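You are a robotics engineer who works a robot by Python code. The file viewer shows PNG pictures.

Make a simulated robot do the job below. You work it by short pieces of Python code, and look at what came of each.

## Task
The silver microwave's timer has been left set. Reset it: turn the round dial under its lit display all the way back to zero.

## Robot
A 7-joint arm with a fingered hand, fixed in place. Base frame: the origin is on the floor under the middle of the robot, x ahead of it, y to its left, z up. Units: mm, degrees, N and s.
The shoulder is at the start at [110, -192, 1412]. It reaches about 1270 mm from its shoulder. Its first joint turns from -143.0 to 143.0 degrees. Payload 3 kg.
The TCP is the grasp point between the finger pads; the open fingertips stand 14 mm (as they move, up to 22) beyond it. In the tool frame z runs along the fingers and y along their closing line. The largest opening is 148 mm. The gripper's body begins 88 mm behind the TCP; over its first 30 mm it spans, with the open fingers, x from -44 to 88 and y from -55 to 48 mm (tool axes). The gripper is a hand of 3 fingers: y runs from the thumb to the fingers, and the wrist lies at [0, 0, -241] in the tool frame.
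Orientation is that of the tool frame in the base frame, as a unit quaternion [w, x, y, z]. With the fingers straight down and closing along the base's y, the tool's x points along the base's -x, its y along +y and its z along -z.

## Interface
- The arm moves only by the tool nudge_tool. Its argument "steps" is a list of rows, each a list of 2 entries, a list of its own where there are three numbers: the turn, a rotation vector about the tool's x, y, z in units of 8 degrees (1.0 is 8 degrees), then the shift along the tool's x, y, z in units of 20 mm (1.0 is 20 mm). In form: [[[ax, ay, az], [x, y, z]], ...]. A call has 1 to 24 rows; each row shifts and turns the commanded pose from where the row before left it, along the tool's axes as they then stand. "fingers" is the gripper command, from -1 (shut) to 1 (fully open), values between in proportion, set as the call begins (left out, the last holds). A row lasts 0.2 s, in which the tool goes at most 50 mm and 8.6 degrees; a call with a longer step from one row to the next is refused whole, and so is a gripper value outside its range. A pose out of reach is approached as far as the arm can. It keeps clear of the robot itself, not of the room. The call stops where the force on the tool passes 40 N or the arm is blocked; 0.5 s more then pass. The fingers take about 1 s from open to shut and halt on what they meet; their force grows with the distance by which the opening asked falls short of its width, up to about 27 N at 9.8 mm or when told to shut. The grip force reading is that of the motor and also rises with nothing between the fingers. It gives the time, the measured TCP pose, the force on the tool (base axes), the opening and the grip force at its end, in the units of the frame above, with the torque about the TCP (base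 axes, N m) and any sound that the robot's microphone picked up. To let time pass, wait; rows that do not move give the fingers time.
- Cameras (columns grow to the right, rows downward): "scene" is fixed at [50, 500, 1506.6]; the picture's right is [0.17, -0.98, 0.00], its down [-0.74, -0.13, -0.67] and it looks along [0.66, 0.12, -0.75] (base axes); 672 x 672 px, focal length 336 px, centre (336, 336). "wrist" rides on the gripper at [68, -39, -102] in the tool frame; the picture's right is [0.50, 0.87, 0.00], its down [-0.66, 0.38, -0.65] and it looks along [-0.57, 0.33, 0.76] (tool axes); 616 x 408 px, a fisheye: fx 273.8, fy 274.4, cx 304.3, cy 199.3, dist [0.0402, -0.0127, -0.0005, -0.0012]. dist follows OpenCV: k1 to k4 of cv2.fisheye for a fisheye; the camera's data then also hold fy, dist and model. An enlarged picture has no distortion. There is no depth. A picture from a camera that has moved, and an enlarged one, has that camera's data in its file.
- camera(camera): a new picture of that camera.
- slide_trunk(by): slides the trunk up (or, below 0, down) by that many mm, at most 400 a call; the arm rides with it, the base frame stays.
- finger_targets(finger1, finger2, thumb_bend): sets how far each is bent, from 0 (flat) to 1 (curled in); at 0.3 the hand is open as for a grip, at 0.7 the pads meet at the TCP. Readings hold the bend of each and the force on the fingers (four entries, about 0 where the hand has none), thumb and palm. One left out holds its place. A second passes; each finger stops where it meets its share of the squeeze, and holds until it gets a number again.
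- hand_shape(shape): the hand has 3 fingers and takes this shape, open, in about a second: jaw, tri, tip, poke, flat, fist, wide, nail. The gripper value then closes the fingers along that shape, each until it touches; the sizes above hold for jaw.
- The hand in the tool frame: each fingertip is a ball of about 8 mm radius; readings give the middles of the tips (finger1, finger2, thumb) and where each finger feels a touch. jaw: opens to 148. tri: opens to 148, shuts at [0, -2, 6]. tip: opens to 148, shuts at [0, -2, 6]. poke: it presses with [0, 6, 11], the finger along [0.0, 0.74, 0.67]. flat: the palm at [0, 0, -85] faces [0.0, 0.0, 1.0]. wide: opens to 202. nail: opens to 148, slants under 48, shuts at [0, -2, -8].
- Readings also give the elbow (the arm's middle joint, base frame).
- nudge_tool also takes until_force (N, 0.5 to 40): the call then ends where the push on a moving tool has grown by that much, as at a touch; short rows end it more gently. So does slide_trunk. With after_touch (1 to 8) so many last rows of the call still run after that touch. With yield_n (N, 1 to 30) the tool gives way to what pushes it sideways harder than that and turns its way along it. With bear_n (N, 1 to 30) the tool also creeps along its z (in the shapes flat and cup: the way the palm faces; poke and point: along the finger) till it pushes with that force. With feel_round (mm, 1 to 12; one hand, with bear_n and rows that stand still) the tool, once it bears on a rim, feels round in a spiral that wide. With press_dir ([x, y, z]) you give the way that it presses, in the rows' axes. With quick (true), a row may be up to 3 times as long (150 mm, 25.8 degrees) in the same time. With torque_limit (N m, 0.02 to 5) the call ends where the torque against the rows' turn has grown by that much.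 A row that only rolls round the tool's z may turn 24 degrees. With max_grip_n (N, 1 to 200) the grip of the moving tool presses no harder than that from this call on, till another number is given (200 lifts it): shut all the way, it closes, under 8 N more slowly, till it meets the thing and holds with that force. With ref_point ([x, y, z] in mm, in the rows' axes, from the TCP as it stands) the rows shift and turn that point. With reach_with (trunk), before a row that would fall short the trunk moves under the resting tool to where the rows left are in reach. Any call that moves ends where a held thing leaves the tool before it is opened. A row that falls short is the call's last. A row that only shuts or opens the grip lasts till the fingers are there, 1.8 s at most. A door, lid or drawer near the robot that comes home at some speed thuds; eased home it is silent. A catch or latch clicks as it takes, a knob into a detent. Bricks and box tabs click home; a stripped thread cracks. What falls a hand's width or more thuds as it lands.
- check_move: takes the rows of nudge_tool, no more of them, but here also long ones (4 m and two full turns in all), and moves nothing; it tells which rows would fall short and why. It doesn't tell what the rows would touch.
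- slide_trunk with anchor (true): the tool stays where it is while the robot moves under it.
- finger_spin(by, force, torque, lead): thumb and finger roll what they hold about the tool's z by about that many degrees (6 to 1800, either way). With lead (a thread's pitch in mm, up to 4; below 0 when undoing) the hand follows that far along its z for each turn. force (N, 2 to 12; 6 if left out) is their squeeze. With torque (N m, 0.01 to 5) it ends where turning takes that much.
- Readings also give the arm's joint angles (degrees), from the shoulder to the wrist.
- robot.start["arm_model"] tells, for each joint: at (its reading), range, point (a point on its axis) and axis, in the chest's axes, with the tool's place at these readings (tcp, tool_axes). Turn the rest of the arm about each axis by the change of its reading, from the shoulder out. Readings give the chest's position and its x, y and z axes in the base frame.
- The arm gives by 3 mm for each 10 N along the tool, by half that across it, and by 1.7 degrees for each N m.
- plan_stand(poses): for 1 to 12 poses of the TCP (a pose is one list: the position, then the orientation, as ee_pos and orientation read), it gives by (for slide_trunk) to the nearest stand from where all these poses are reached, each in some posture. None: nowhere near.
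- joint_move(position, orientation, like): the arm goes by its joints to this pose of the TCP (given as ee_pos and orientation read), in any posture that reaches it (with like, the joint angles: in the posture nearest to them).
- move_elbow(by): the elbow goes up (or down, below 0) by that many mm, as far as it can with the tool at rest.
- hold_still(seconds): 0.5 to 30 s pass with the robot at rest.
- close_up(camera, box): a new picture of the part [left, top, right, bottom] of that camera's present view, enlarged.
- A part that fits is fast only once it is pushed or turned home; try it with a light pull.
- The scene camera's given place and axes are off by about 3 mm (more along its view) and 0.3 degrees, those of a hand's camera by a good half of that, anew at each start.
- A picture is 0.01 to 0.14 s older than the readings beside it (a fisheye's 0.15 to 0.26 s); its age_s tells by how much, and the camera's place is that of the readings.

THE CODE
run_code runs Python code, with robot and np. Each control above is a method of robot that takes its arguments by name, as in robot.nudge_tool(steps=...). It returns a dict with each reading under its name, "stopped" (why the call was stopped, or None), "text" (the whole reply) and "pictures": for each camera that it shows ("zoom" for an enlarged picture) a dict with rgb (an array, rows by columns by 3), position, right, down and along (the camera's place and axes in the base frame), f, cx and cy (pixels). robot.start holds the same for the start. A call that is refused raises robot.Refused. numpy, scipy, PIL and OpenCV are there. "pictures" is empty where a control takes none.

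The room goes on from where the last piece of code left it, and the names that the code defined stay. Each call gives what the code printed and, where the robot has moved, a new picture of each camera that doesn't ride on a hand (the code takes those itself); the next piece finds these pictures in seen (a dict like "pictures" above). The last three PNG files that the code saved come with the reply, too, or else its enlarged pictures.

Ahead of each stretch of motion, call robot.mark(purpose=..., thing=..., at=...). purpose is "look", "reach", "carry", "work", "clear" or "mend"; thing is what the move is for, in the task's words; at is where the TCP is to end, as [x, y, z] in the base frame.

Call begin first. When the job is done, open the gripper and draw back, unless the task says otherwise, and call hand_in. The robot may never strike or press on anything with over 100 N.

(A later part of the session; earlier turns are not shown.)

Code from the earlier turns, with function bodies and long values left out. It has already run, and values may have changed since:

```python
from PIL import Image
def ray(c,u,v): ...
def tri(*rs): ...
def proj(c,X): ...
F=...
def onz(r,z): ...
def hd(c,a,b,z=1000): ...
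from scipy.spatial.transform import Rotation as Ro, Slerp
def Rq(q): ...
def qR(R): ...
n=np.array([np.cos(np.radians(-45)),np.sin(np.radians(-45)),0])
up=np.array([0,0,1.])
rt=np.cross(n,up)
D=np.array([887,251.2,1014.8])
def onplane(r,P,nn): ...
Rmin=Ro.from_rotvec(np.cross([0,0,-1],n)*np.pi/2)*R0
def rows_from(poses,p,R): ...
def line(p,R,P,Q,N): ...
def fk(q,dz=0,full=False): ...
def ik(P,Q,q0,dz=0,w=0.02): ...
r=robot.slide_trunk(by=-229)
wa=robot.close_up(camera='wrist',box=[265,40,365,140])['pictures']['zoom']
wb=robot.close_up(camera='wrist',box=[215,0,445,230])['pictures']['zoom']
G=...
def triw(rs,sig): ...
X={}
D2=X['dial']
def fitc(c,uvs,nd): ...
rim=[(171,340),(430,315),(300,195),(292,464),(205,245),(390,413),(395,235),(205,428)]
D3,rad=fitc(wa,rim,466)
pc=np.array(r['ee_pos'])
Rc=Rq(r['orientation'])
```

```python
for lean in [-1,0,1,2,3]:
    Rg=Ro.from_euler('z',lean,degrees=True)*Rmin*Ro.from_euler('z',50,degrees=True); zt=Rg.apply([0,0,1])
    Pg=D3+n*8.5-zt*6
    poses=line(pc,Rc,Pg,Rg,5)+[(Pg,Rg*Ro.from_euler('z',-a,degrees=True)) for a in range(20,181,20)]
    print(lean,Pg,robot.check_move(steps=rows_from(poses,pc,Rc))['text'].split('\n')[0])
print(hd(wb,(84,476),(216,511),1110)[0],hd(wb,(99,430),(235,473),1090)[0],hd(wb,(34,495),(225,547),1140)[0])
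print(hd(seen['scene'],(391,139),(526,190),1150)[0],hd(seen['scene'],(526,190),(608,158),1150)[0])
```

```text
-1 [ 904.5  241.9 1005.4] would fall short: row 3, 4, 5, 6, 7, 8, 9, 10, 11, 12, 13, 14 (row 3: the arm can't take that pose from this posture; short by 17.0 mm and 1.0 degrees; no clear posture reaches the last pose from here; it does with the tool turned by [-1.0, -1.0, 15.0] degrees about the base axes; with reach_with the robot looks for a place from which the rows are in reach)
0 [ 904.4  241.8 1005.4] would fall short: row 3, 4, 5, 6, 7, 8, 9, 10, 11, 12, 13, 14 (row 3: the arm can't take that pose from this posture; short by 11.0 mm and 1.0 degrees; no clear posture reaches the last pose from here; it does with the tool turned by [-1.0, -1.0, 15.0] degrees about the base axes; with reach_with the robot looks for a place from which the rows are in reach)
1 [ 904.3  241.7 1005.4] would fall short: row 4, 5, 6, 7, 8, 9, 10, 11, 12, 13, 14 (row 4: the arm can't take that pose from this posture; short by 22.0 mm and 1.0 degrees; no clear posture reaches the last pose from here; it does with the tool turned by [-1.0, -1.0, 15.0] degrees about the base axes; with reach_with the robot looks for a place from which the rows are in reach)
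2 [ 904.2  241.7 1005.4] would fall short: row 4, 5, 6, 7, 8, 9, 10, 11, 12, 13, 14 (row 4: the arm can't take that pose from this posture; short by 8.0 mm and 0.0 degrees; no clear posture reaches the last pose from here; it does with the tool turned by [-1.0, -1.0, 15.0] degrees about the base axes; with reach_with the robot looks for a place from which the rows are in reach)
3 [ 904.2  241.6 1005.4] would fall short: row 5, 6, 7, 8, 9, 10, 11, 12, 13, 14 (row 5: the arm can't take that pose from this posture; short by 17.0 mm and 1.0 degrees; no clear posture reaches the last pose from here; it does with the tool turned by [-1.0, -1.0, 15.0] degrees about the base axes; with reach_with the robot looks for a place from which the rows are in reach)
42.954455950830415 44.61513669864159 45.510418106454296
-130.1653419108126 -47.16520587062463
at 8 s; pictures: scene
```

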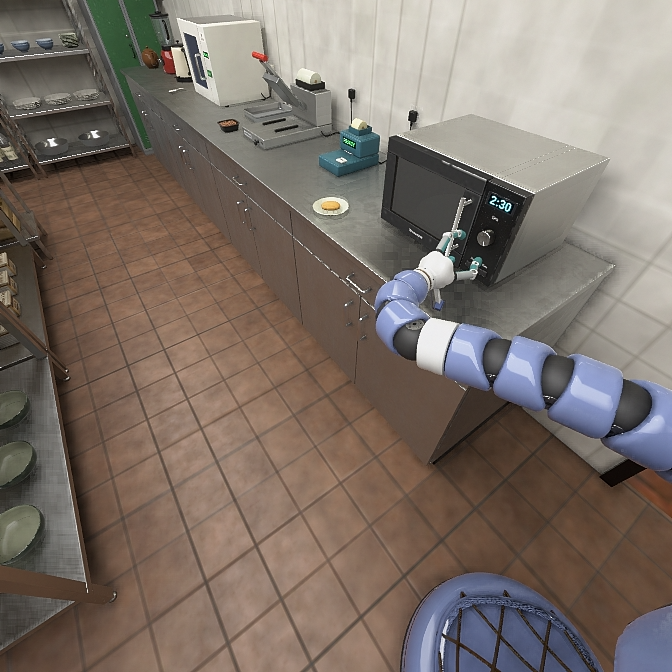

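```python
Rg=Ro.from_euler('z',5.5,degrees=True)*Rmin*Ro.from_euler('z',50,degrees=True); zt=Rg.apply([0,0,1])
Pg=D3+n*8.5-zt*6
P1=Pg-zt*22
s=Slerp([0,1],Ro.concatenate([Rc,Rg]))
poses=[(pc+(P1-pc)*t,s(t)) for t in [.15,.4,.65,.85,.96,1]]
rows=rows_from(poses,pc,Rc)
print(robot.check_move(steps=rows)['text'])
robot.mark(purpose='reach',thing='round dial of the silver microwave',at=[float(x) for x in Pg])
r=robot.nudge_tool(steps=rows)
print(r['text'],P1,qR(Rg))
w3=robot.camera(camera='wrist')['pictures']['wrist']; Image.fromarray(w3['rgb']).save('w3.png')
wc=robot.close_up(camera='wrist',box=[225,60,385,220])['pictures']['zoom']; Image.fromarray(wc['rgb']).save('wc.png')
print(proj(wc,D3))
```

```text
every row is in reach
fingertips at the last pose, as now bent (base frame): [[907.0, 269.0, 971.0], [903.0, 265.0, 1042.0], [866.0, 219.0, 1001.0]]
t: 9.9
ee_pos: [885.9, 254.2, 1003.6]
orientation: [0.674, 0.269, 0.655, -0.209]
contact_force: [0.3, -0.9, -0.5]
moment: [-0.05, 0.01, -0.01]
opening: 65.6
grasp_force: 0.2
shape: jaw
bend: [0.52, 0.52, 0.53]
finger forces: [0.0, 0.0, 0.0, 0.1, 0.0, 0.1]
fingertips: [[35.8, 21.3, 5.7], [-35.4, 20.4, 6.2], [-0.1, -40.4, 5.8]]
joint angles: [-38.7, 34.4, -10.6, -6.0, -83.5, -32.5, 17.1]
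elbow: [473.4, 260.9, 1059.7]
joints allow a turn about the tool's z of: [170.0, -190.0]
trunk travel left (down, up): [-301.0, 589.0]
chest position: [2.2, 0.8, 1100.2]
chest axes: [[1.0, 0.0, -0.0018], [0.0, 1.0, -0.0005], [0.0018, 0.0005, 1.0]] [ 887.   255.4 1005.4] [np.float64(0.6753010788940766), np.float64(0.2677450050168157), np.float64(0.6544559666536364), np.float64(-0.20968655856896523)]
[304.4 414.9]
at 10 s; pictures: scene, w3.png, wc.png
```

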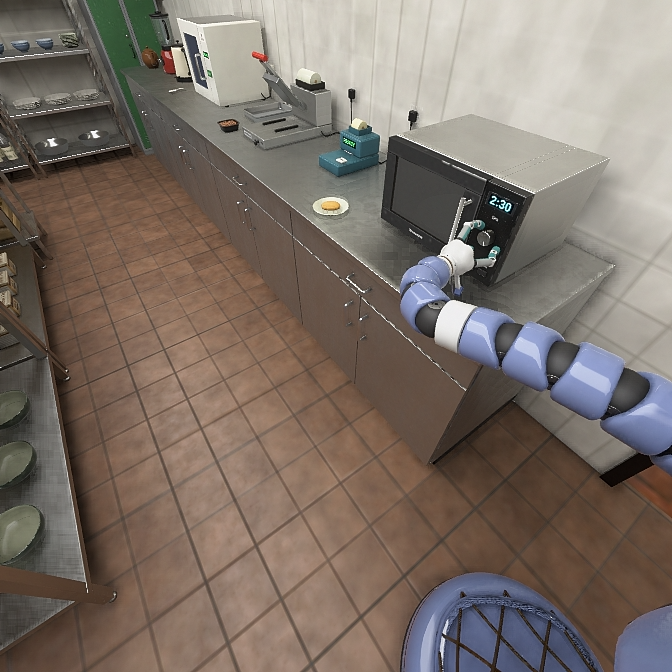

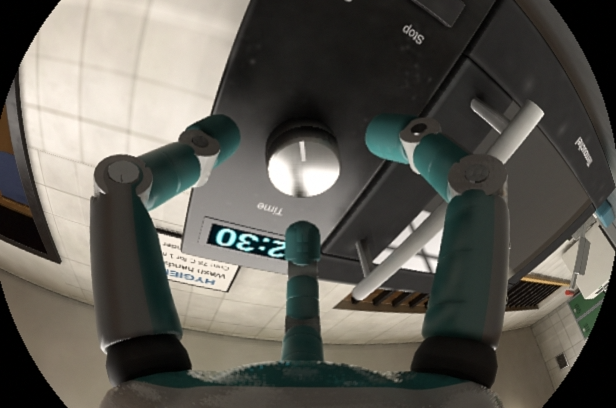

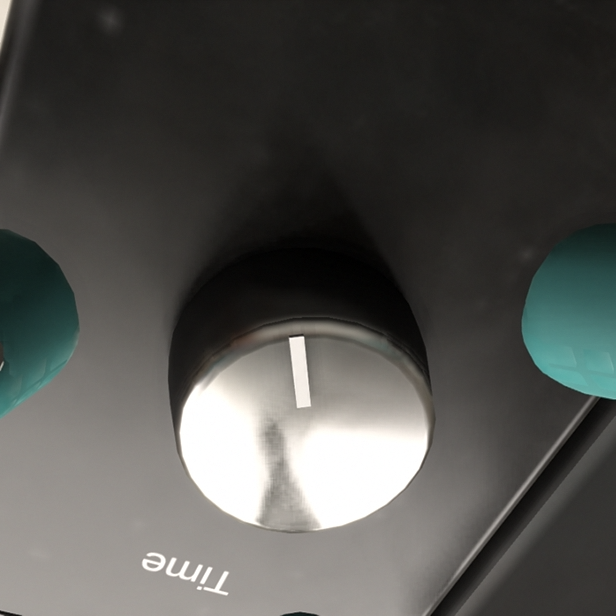

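```python
H={'pin':(wc,304,407),'pout':(wc,296,337),'Time':(wc,186,574)}
for k in H:
    x,e=tri(ray(*G[k]),ray(*H[k])); a,b=F[k]
    x2,e2=triw([ray(*a),ray(*b),ray(*G[k]),ray(*H[k])],[6,4.5,1.5,1.3])
    print(k,x,round(x@n,1),e,x2,round(x2@n,1),e2)
rim2=[(176,430),(435,420),(300,319),(305,532),(215,350),(400,355),(210,498),(400,495)]
for nd in [463,464,465,466,467,468]:
    print(nd,fitc(wa,rim,nd),fitc(wc,rim2,nd))
zs=robot.close_up(camera='scene',box=[440,190,540,290])['pictures']['zoom']; Image.fromarray(zs['rgb']).save('zs.png')
```

```text
pin [888.9 248.6 996.2] 452.8 [np.float64(0.5097220820007432), np.float64(0.5097220820009248)] [895.  245.6 999.2] 459.2 [2.7, 3.2, 1.4, 0.8]
pout [883.7 245.3 986.1] 451.4 [np.float64(0.4916989650293433), np.float64(0.4916989650292456)] [891.1 241.4 989.3] 459.4 [2.6, 3.8, 1.6, 0.9]
Time [ 908.8  234.5 1053.9] 476.8 [np.float64(0.6123175035899396), np.float64(0.6123175035899725)] [ 914.   231.9 1058. ] 482.3 [2.7, 3.0, 1.5, 0.9]
463 (array([ 899.9,  245.1, 1004.5]), np.float64(19.252807428543573)) (array([ 901. ,  246.2, 1006.9]), np.float64(19.717343559906276))
464 (array([ 900.8,  244.6, 1004.8]), np.float64(19.34551888264234)) (array([ 902. ,  245.8, 1007.5]), np.float64(19.88822469976375))
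465 (array([ 901.7,  244.1, 1005.1]), np.float64(19.43823033678809)) (array([ 903. ,  245.4, 1008.1]), np.float64(20.05910583964461))
466 (array([ 902.6,  243.6, 1005.4]), np.float64(19.530941790974193)) (array([ 904. ,  244.9, 1008.8]), np.float64(20.22998697952812))
467 (array([ 903.5,  243.1, 1005.7]), np.float64(19.623653245048796)) (array([ 905. ,  244.5, 1009.4]), np.float64(20.40086811941422))
468 (array([ 904.4,  242.6, 1006. ]), np.float64(19.71636469914633)) (array([ 906. ,  244.1, 1010.1]), np.float64(20.571749259328303))
at 10 s; pictures: zs.png
```

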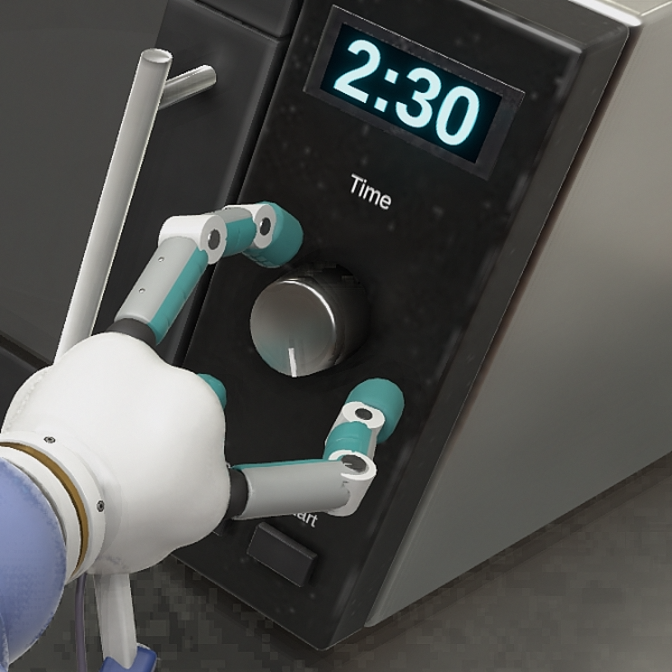

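```python
pc=np.array(r['ee_pos']);Rc=Rq(r['orientation'])
tips=pc+Rc.apply(np.array(r['fingertips']))
print(tips,tips@n)
for t in tips: print(proj(zs,t),proj(wc,t))
from PIL import ImageDraw
zs2=robot.close_up(camera='scene',box=[462,212,512,262])['pictures']['zoom']
wd=robot.close_up(camera='wrist',box=[174,50,434,310])['pictures']['zoom']
for c,nm in [(zs2,'a.png'),(wd,'b.png')]:
    im=Image.fromarray(c['rgb']);d=ImageDraw.Draw(im)
    for t in tips:
        u,v=proj(c,t);rr=8*c['f']/((t-c['position'])@c['along'])
        d.ellipse([u-rr,v-rr,u+rr,v+rr],outline='red');d.ellipse([u-2,v-2,u+2,v+2],fill='red');print(nm,u,v,rr)
    im.save(nm)
for c in (wa,wc): print(c['position'].tolist(),c['along'].tolist(),c['right'].tolist(),c['f'],c['cx'],c['cy'])
```

```text
[[ 905.7  269.5  969.8]
 [ 901.7  263.4 1040.7]
 [ 864.7  219.5 1000.1]] [449.9 451.3 456.3]
[207.8 396.2] [581.3 322.1]
[279.3 247.3] [295.6 649.4]
[372.9 401.8] [ 15.6 323.3]
a.png 120.07231112986688 496.7996303735913 38.64987043605485
a.png 263.10170789777953 198.9157889735377 41.12258093757038
a.png 450.1677664167146 507.93319329347605 41.076778896650396
b.png 468.00662860312 234.7482708306972 36.56645306518015
b.png 303.26388033358825 423.43868521075046 27.320883195594906
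b.png 141.85890131946536 235.46245483037725 36.53797315930869
[709.7, 348.6, 944.6] [0.7644, -0.2543, 0.5923] [0.5627, 0.7117, -0.4205] 1404.5 244.6 923.5
[786.8, 295.2, 933.1] [0.7614, -0.2696, 0.5895] [0.575, 0.7009, -0.422] 944.6 305.0 538.8
at 10 s; pictures: a.png, b.png
```

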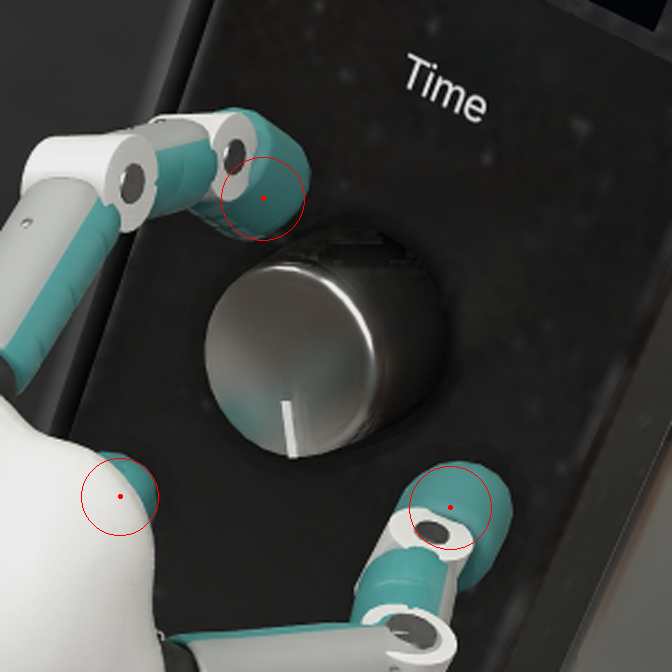

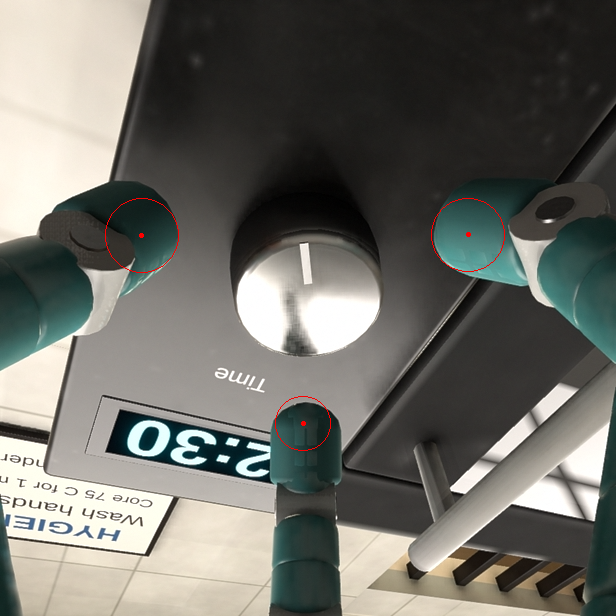

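```python
for k,a in {'pin':(zs2,286,402),'pout':(zs2,293,457),'Time':(zs2,446,89)}.items():
    x,e=tri(ray(*a),ray(*H[k]));print(k,x,round(x@n,1),e, 'tool',Rc.inv().apply(x-pc))
    x,e=tri(ray(*a),ray(*G[k]));print('   w2',x,round(x@n,1),e)
we=robot.close_up(camera='wrist',box=[225,60,385,220])['pictures']['zoom']; Image.fromarray(we['rgb']).save('we.png')
print(np.abs(we['rgb'].astype(float)-wc['rgb']).mean(),we['position'],wc['position'])
rims=[(205,350),(378,362),(285,262),(298,457),(228,290),(350,430),(345,285),(232,425)]
for nd in [453,456,459,462,465]:
    print(nd,fitc(zs2,rims,nd),fitc(wc,rim2,nd),fitc(wa,rim,nd))
```

```text
pin [ 896.3  246.4 1000.4] 459.6 [np.float64(0.61522419246079), np.float64(0.6152241924608749)] tool [ 3.2  0.4 13. ]
   w2 [897.5 245.  999.1] 461.3 [np.float64(1.6698376930429366), np.float64(1.669837693042956)]
pout [892.5 242.2 990.6] 459.8 [np.float64(0.7542031710211354), np.float64(0.7542031710212352)] tool [12.5 -6.2 12.7]
   w2 [893.8 240.8 989.1] 461.7 [np.float64(1.8369504173254982), np.float64(1.8369504173254492)]
Time [ 914.8  233.  1059.2] 482.1 [np.float64(0.7274143918160966), np.float64(0.7274143918162079)] tool [-55.3   7.1  35.6]
   w2 [ 915.9  231.7 1058.1] 483.8 [np.float64(1.7481912768225742), np.float64(1.7481912768226604)]
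0.9958783100016866 [786.8 295.2 933.1] [786.8 295.2 933.1]
453 (array([ 891.4,  250.7, 1013. ]), np.float64(19.355725152967306)) (array([ 891.1,  250.5, 1000.5]), np.float64(18.008532160973633)) (array([ 890.7,  250.1, 1001.6]), np.float64(18.325692887164863))
456 (array([ 894.6,  249.8, 1011.1]), np.float64(19.43101991717536)) (array([ 894.1,  249.2, 1002.4]), np.float64(18.52117558062006)) (array([ 893.5,  248.6, 1002.5]), np.float64(18.603827249552737))
459 (array([ 897.9,  248.8, 1009.1]), np.float64(19.506314681370196)) (array([ 897. ,  247.9, 1004.3]), np.float64(19.03381900030695)) (array([ 896.2,  247.1, 1003.4]), np.float64(18.881961611975523))
462 (array([ 901.2,  247.8, 1007.2]), np.float64(19.581609445638176)) (array([ 900. ,  246.6, 1006.2]), np.float64(19.546462419968577)) (array([ 898.9,  245.6, 1004.2]), np.float64(19.1600959743831))
465 (array([ 904.5,  246.9, 1005.3]), np.float64(19.65690420985112)) (array([ 903. ,  245.4, 1008.1]), np.float64(20.05910583964461)) (array([ 901.7,  244.1, 1005.1]), np.float64(19.43823033678809))
at 10 s; pictures: we.png
```

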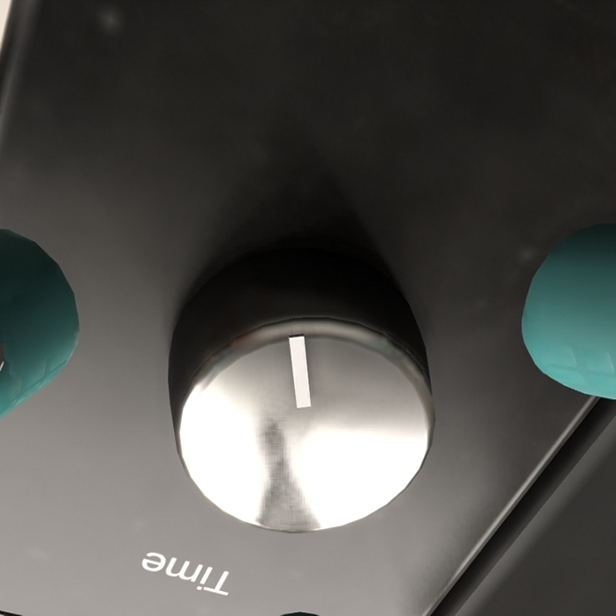

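```python
A=np.array([900.2,246.8,1006.2]); A=A+n*(462-A@n)
Pg=A+n*6.3-zt*6
print(Pg,Rc.inv().apply(Pg-pc))
rows=rows_from([(pc+(Pg-pc)*t,Rc) for t in [.3,.6,.85,1]],pc,Rc)
robot.mark(purpose='reach',thing='round dial of the silver microwave',at=[float(x) for x in Pg])
r=robot.nudge_tool(steps=rows,until_force=5)
print(r['text'])
if r['stopped'] is None and np.linalg.norm(np.array(r['ee_pos'])-Pg)<3:
    r=robot.nudge_tool(steps=[[[0,0,0],[0,0,0]]],fingers=-1,max_grip_n=12)
    print(r['text'])
w4=robot.camera(camera='wrist')['pictures']['wrist']; Image.fromarray(w4['rgb']).save('w4.png')
zs=robot.close_up(camera='scene',box=[440,190,540,290])['pictures']['zoom']; Image.fromarray(zs['rgb']).save('zs.png')
```

```text
[ 900.   246.2 1006.2] [-2.4  3.  16. ]
t: 11.2
ee_pos: [900.8, 247.0, 1006.8]
orientation: [0.674, 0.268, 0.656, -0.208]
contact_force: [-0.2, -0.2, 0.4]
moment: [0.0, 0.0, -0.02]
opening: 65.6
grasp_force: 0.0
shape: jaw
bend: [0.52, 0.52, 0.53]
finger forces: [0.0, 0.1, 0.1, 0.0, 0.0, 0.1]
fingertips: [[35.8, 21.3, 5.7], [-35.4, 20.4, 6.2], [-0.1, -40.4, 5.8]]
joint angles: [-39.3, 33.9, -9.2, -5.2, -85.1, -32.0, 14.8]
elbow: [485.2, 256.5, 1052.3]
joints allow a turn about the tool's z of: [170.0, -190.0]
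trunk travel left (down, up): [-301.0, 589.0]
chest position: [2.3, 0.9, 1100.2]
chest axes: [[1.0, 0.0, -0.0018], [0.0, 1.0, -0.0005], [0.0018, 0.0005, 1.0]]
t: 13.5
ee_pos: [900.7, 246.6, 1007.0]
orientation: [0.674, 0.268, 0.656, -0.21]
contact_force: [0.3, -1.6, 0.4]
mean force: [-0.47, -0.23, 0.05]
moment: [-0.01, 0.03, -0.05]
opening: 34.8
grasp_force: 11.7
shape: jaw
bend: [0.61, 0.61, 0.6]
finger forces: [9.9, 9.7, 0.0, 0.1, 10.4, 0.1]
fingertips: [[21.3, 12.7, 4.9], [-21.1, 11.5, 6.0], [-0.3, -25.5, 6.2]]
touch: [[17.5, 10.7, 6.0], [-16.5, 10.1, 5.8], [-0.4, -19.9, 7.2]]
joint angles: [-39.3, 33.8, -9.2, -5.1, -85.2, -32.1, 14.7]
elbow: [485.2, 256.5, 1052.3]
joints allow a turn about the tool's z of: [170.0, -190.0]
trunk travel left (down, up): [-301.0, 589.0]
chest position: [2.3, 0.8, 1100.2]
chest axes: [[1.0, 0.0, -0.0018], [0.0, 1.0, -0.0004], [0.0018, 0.0004, 1.0]]
at 14 s; pictures: scene, w4.png, zs.png
```

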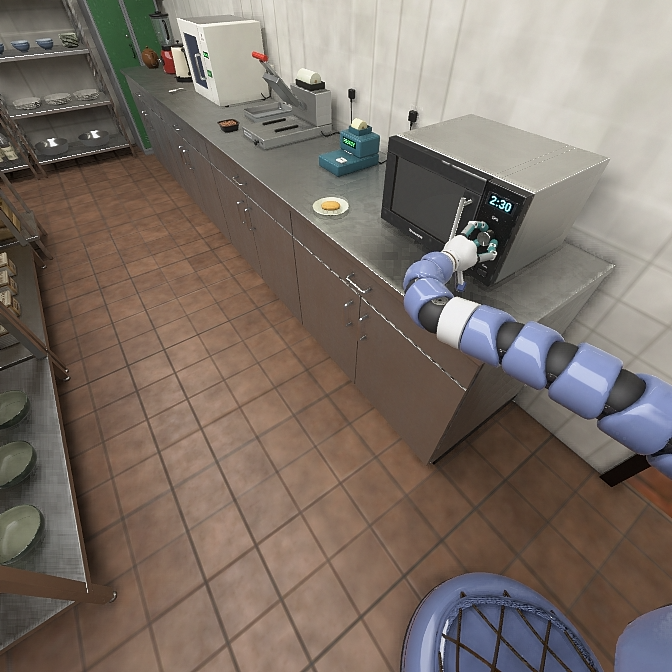

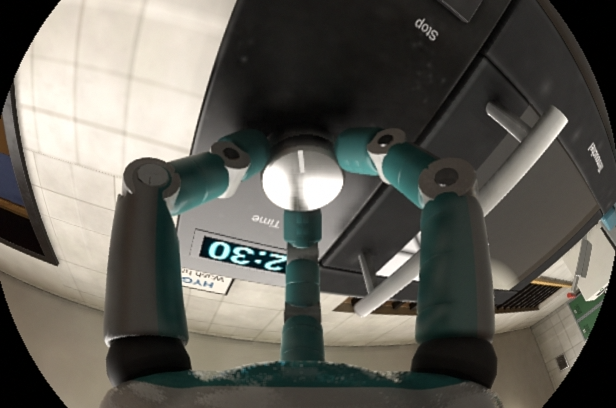

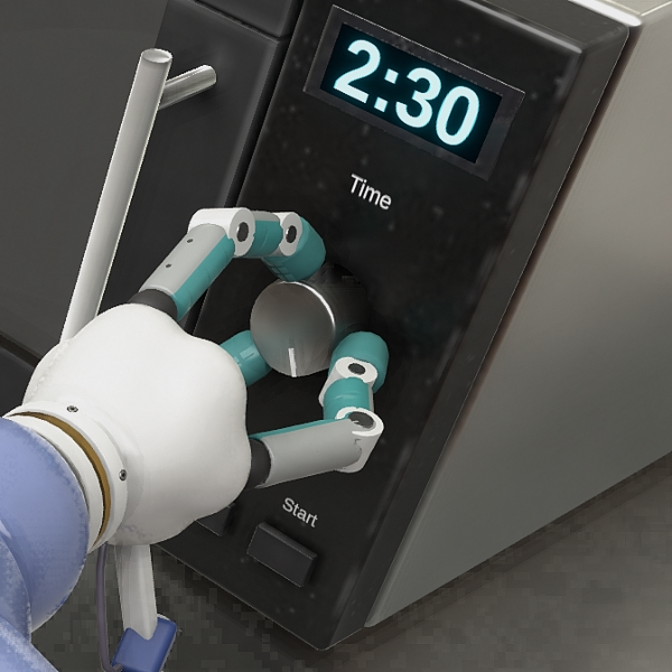

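```python
robot.mark(purpose='work',thing='round dial of the silver microwave',at=[float(x) for x in r['ee_pos']])
Rstart=Rq(r['orientation'])
def roll(degs): return [[[0,0,d/8],[0,0,0]] for d in degs]
r=robot.nudge_tool(steps=roll([-6,-10,-12,-12,-12,-8]),torque_limit=0.25)
print(r['text'])
def look():
    w=robot.camera(camera='wrist')['pictures']['wrist']; Image.fromarray(w['rgb']).save('w.png')
    z=robot.close_up(camera='scene',box=[440,190,540,290])['pictures']['zoom']; Image.fromarray(z['rgb']).save('zs.png')
    return w,z
w,z=look()
print(np.degrees((Rstart.inv()*Rq(r['orientation'])).as_rotvec()))
```

```text
t: 15.5
ee_pos: [901.1, 246.6, 1006.5]
orientation: [0.478, -0.097, 0.701, -0.521]
contact_force: [-0.6, -0.4, 0.1]
moment: [0.07, 0.12, -0.13]
opening: 36.0
grasp_force: 12.0
shape: jaw
bend: [0.61, 0.61, 0.6]
finger forces: [11.9, 10.6, 0.1, 0.0, 10.5, 0.0]
fingertips: [[22.0, 12.1, 5.0], [-21.8, 12.6, 6.3], [-0.3, -25.5, 6.2]]
touch: [[16.8, 10.0, 5.0], [-17.0, 10.1, 5.8], [-0.3, -20.2, 7.0]]
joint angles: [-47.2, 34.5, -3.5, -6.5, -87.6, -31.0, -42.8]
elbow: [478.5, 268.9, 1067.0]
joints allow a turn about the tool's z of: [230.0, -120.0]
trunk travel left (down, up): [-301.0, 589.0]
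chest position: [2.2, 0.9, 1100.3]
chest axes: [[1.0, 0.0001, -0.0017], [-0.0001, 1.0, -0.0005], [0.0017, 0.0005, 1.0]]
heard: click, click
[  0.1  -0.1 -60.3]
at 16 s; pictures: scene, w.png, zs.png
```

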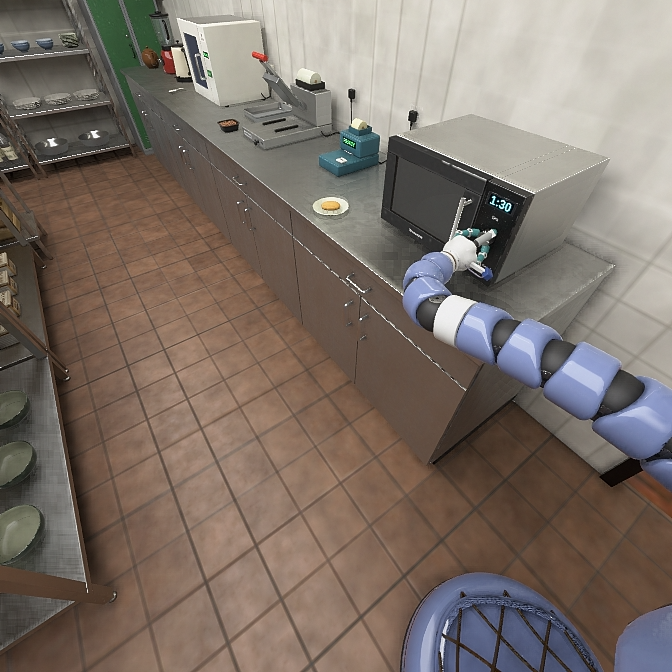

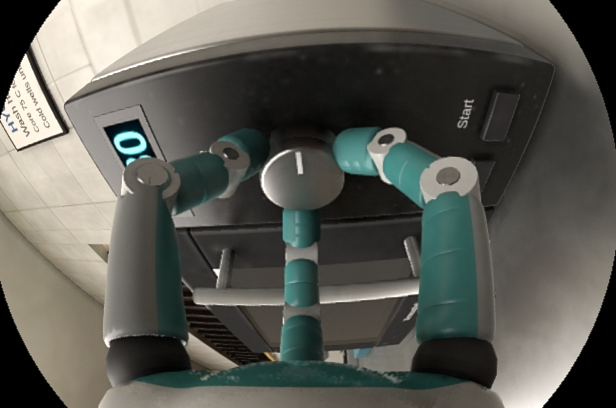

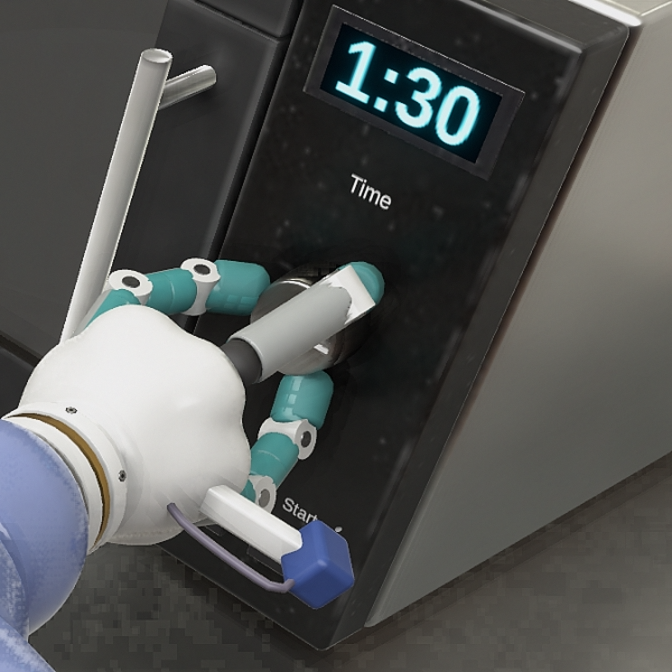

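```python
rows=roll([-7,-12,-12,-12,-12,-12,-9,-6,-4,-3,-2,-1.5])
print(robot.check_move(steps=rows)['text'])
r=robot.nudge_tool(steps=rows,torque_limit=0.25)
print(r['text'])
w,z=look()
print(np.degrees((Rstart.inv()*Rq(r['orientation'])).as_rotvec()), np.array(r['moment'])@zt)
```

```text
every row is in reach
fingertips at the last pose, as now bent (base frame): [[891.0, 227.0, 1019.0], [907.0, 244.0, 982.0], [919.0, 259.0, 1021.0]]
t: 18.3
ee_pos: [900.7, 247.1, 1007.1]
orientation: [0.044, 0.571, -0.417, 0.706]
contact_force: [-1.4, 2.4, -0.6]
moment: [0.12, -0.01, -0.14]
opening: 35.0
grasp_force: 12.1
shape: jaw
bend: [0.61, 0.61, 0.61]
finger forces: [11.1, 13.6, 0.0, 0.1, 10.5, 0.0]
fingertips: [[21.0, 13.0, 5.2], [-21.8, 11.7, 5.4], [0.1, -24.0, 6.2]]
touch: [[17.0, 11.4, 5.7], [-17.0, 10.0, 5.6], [-0.9, -20.0, 5.3]]
joint angles: [-47.7, 34.2, -3.2, -6.0, -87.9, -31.1, -135.9]
elbow: [478.7, 268.5, 1060.9]
joints allow a turn about the tool's z of: [320.0, -30.0]
trunk travel left (down, up): [-301.0, 589.0]
chest position: [2.3, 1.2, 1100.2]
chest axes: [[1.0, 0.0, -0.0018], [0.0, 1.0, -0.0008], [0.0018, 0.0008, 1.0]]
heard: click, click, click
[   0.4    0.1 -152.3] 0.09895573220930409
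at 18 s; pictures: scene, w.png, zs.png
```

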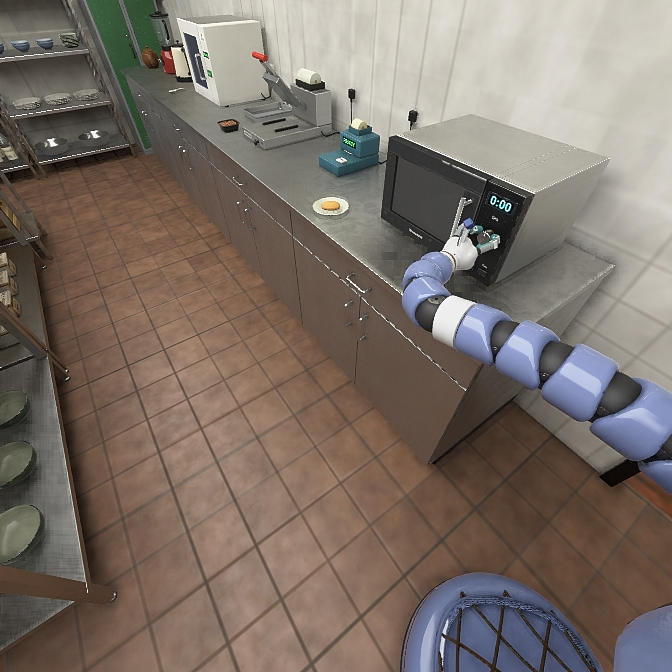

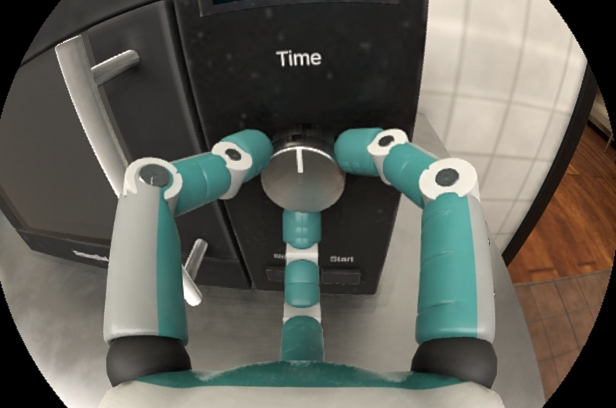

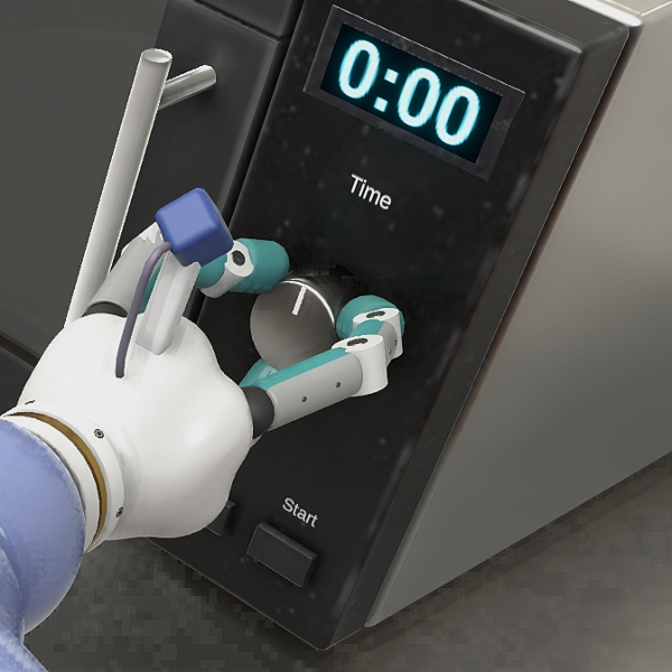

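```python
wf=robot.close_up(camera='wrist',box=[254,120,354,220])['pictures']['zoom']; Image.fromarray(wf['rgb']).save('wf.png')
zf=robot.close_up(camera='scene',box=[466,218,506,258])['pictures']['zoom']; Image.fromarray(zf['rgb']).save('zf.png')
def ptr(c,a,b):
    d=onplane(ray(c,*b),n*460,n)-onplane(ray(c,*a),n*460,n);return np.degrees(np.arctan2(d@rt,d@up))
print(ptr(z,(295,315),(304,286)),ptr(zs2,(286,402),(293,457)))
```

```text
-3.2260012479439597 149.8299108078465
at 18 s; pictures: wf.png, zf.png
```

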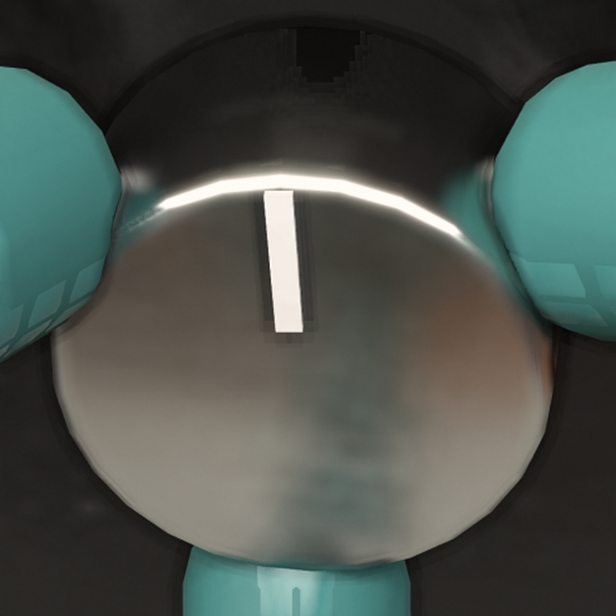

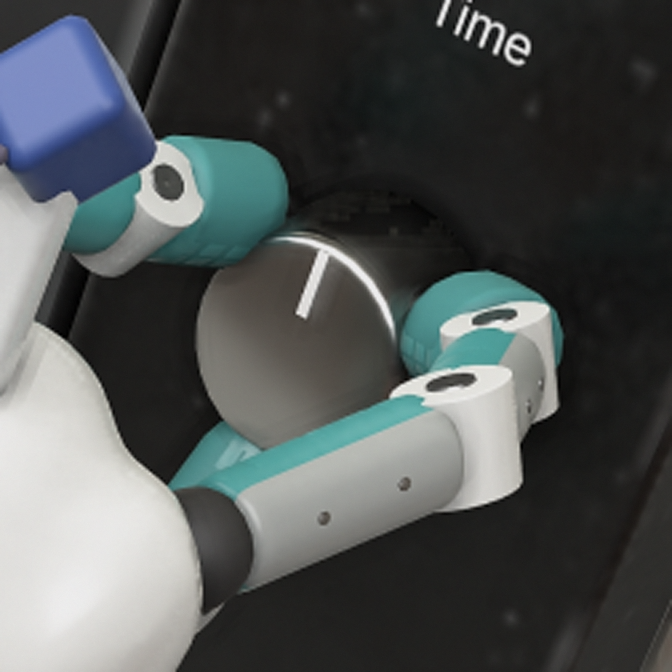

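```python
print(ptr(zf,(302,317),(323,250)))
pc=np.array(r['ee_pos']);Rc=Rq(r['orientation'])
Rb=Ro.from_euler('z',2,degrees=True)*Rc
Pb=pc-Rc.apply([0,0,1])*135+rt*5
s=Slerp([0,1],Ro.concatenate([Rc,Rb]))
rows=[[[0,0,0],[0,0,0]]]*3+rows_from([(pc+(Pb-pc)*t,s(t)) for t in [.06,.18,.38,.6,.8,.94,1]],pc,Rc)
ck=robot.check_move(steps=rows)['text'];print(ck)
if ck.startswith('every'):
    robot.mark(purpose='clear',thing='round dial of the silver microwave',at=[float(x) for x in Pb])
    r=robot.nudge_tool(steps=rows,fingers=0.0)
    print(r['text'])
    w,z=look()
    zf=robot.close_up(camera='scene',box=[350,110,630,390])['pictures']['zoom']; Image.fromarray(zf['rgb']).save('zf.png')
```

```text
-3.051414212626543
every row is in reach
fingertips at the last pose, as now bent (base frame): [[784.0, 308.0, 1018.0], [799.0, 327.0, 982.0], [811.0, 342.0, 1020.0]]
t: 21.6
ee_pos: [792.0, 328.9, 1005.7]
orientation: [0.031, 0.578, -0.408, 0.706]
contact_force: [0.1, -0.6, 0.0]
moment: [-0.03, 0.0, 0.01]
opening: 73.6
grasp_force: 0.1
shape: jaw
bend: [0.5, 0.5, 0.5]
finger forces: [0.0, 0.0, 0.0, 0.0, 0.1, 0.0]
fingertips: [[38.8, 23.2, 6.2], [-39.4, 22.3, 6.0], [0.1, -44.6, 5.6]]
joint angles: [-51.4, 35.9, -7.8, -8.4, -81.5, -34.0, -130.3]
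elbow: [397.3, 312.9, 1083.6]
joints allow a turn about the tool's z of: [330.0, -40.0]
trunk travel left (down, up): [-301.0, 589.0]
chest position: [1.9, 1.1, 1100.2]
chest axes: [[1.0, 0.0, -0.0015], [0.0, 1.0, -0.0008], [0.0015, 0.0008, 1.0]]
at 22 s; pictures: scene, w.png, zs.png, zf.png
```

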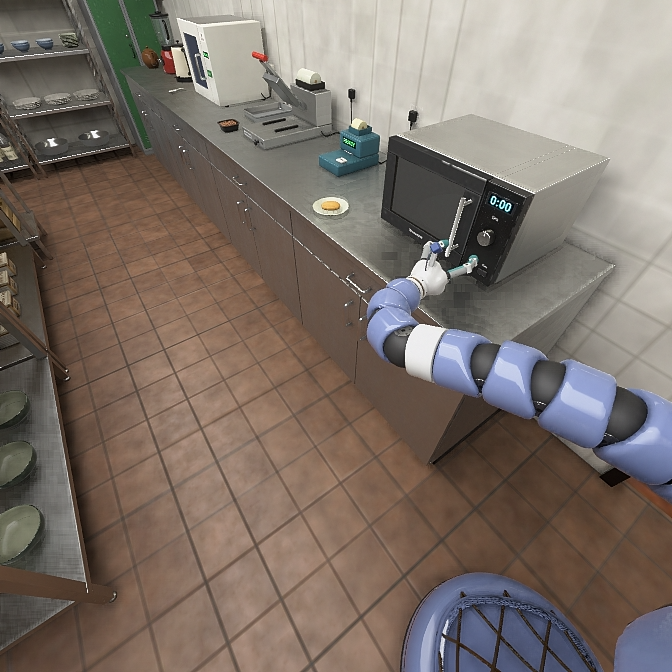

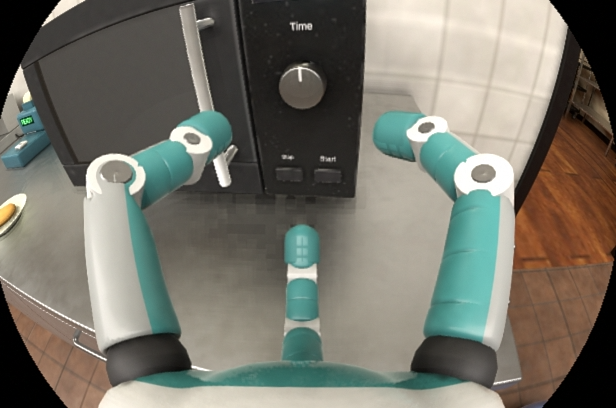

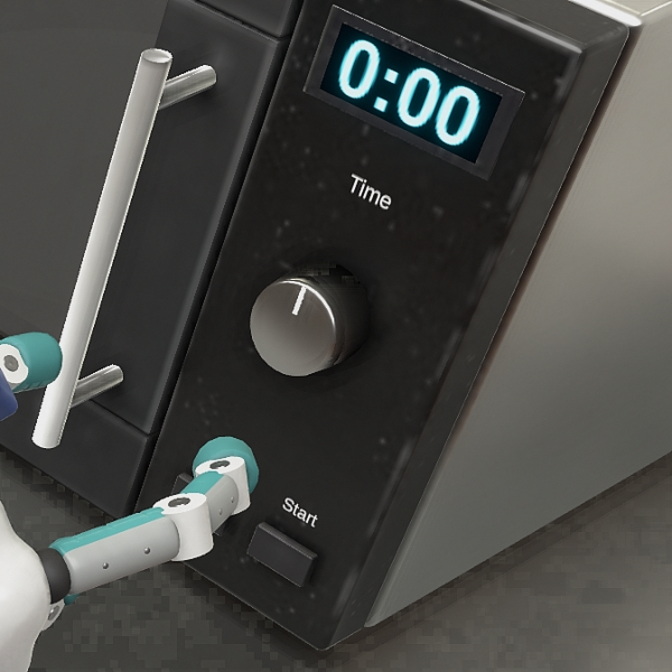

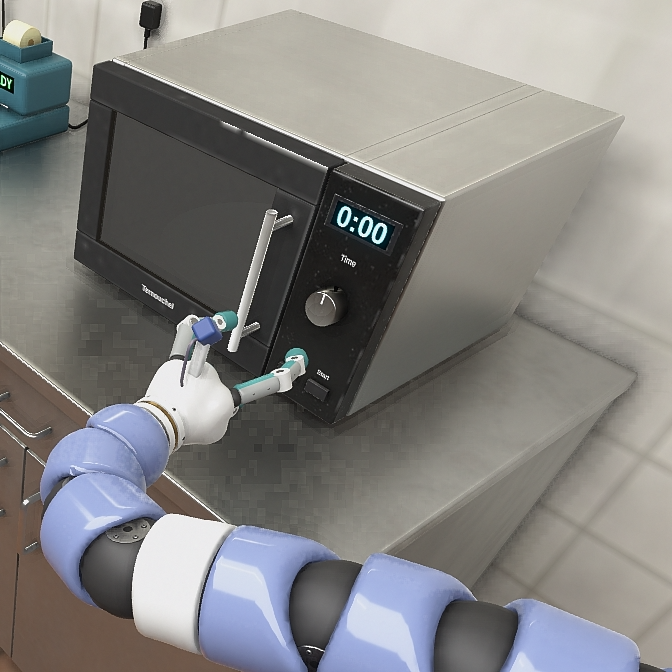

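Request:
hand_in()

```text
Handed in.
```

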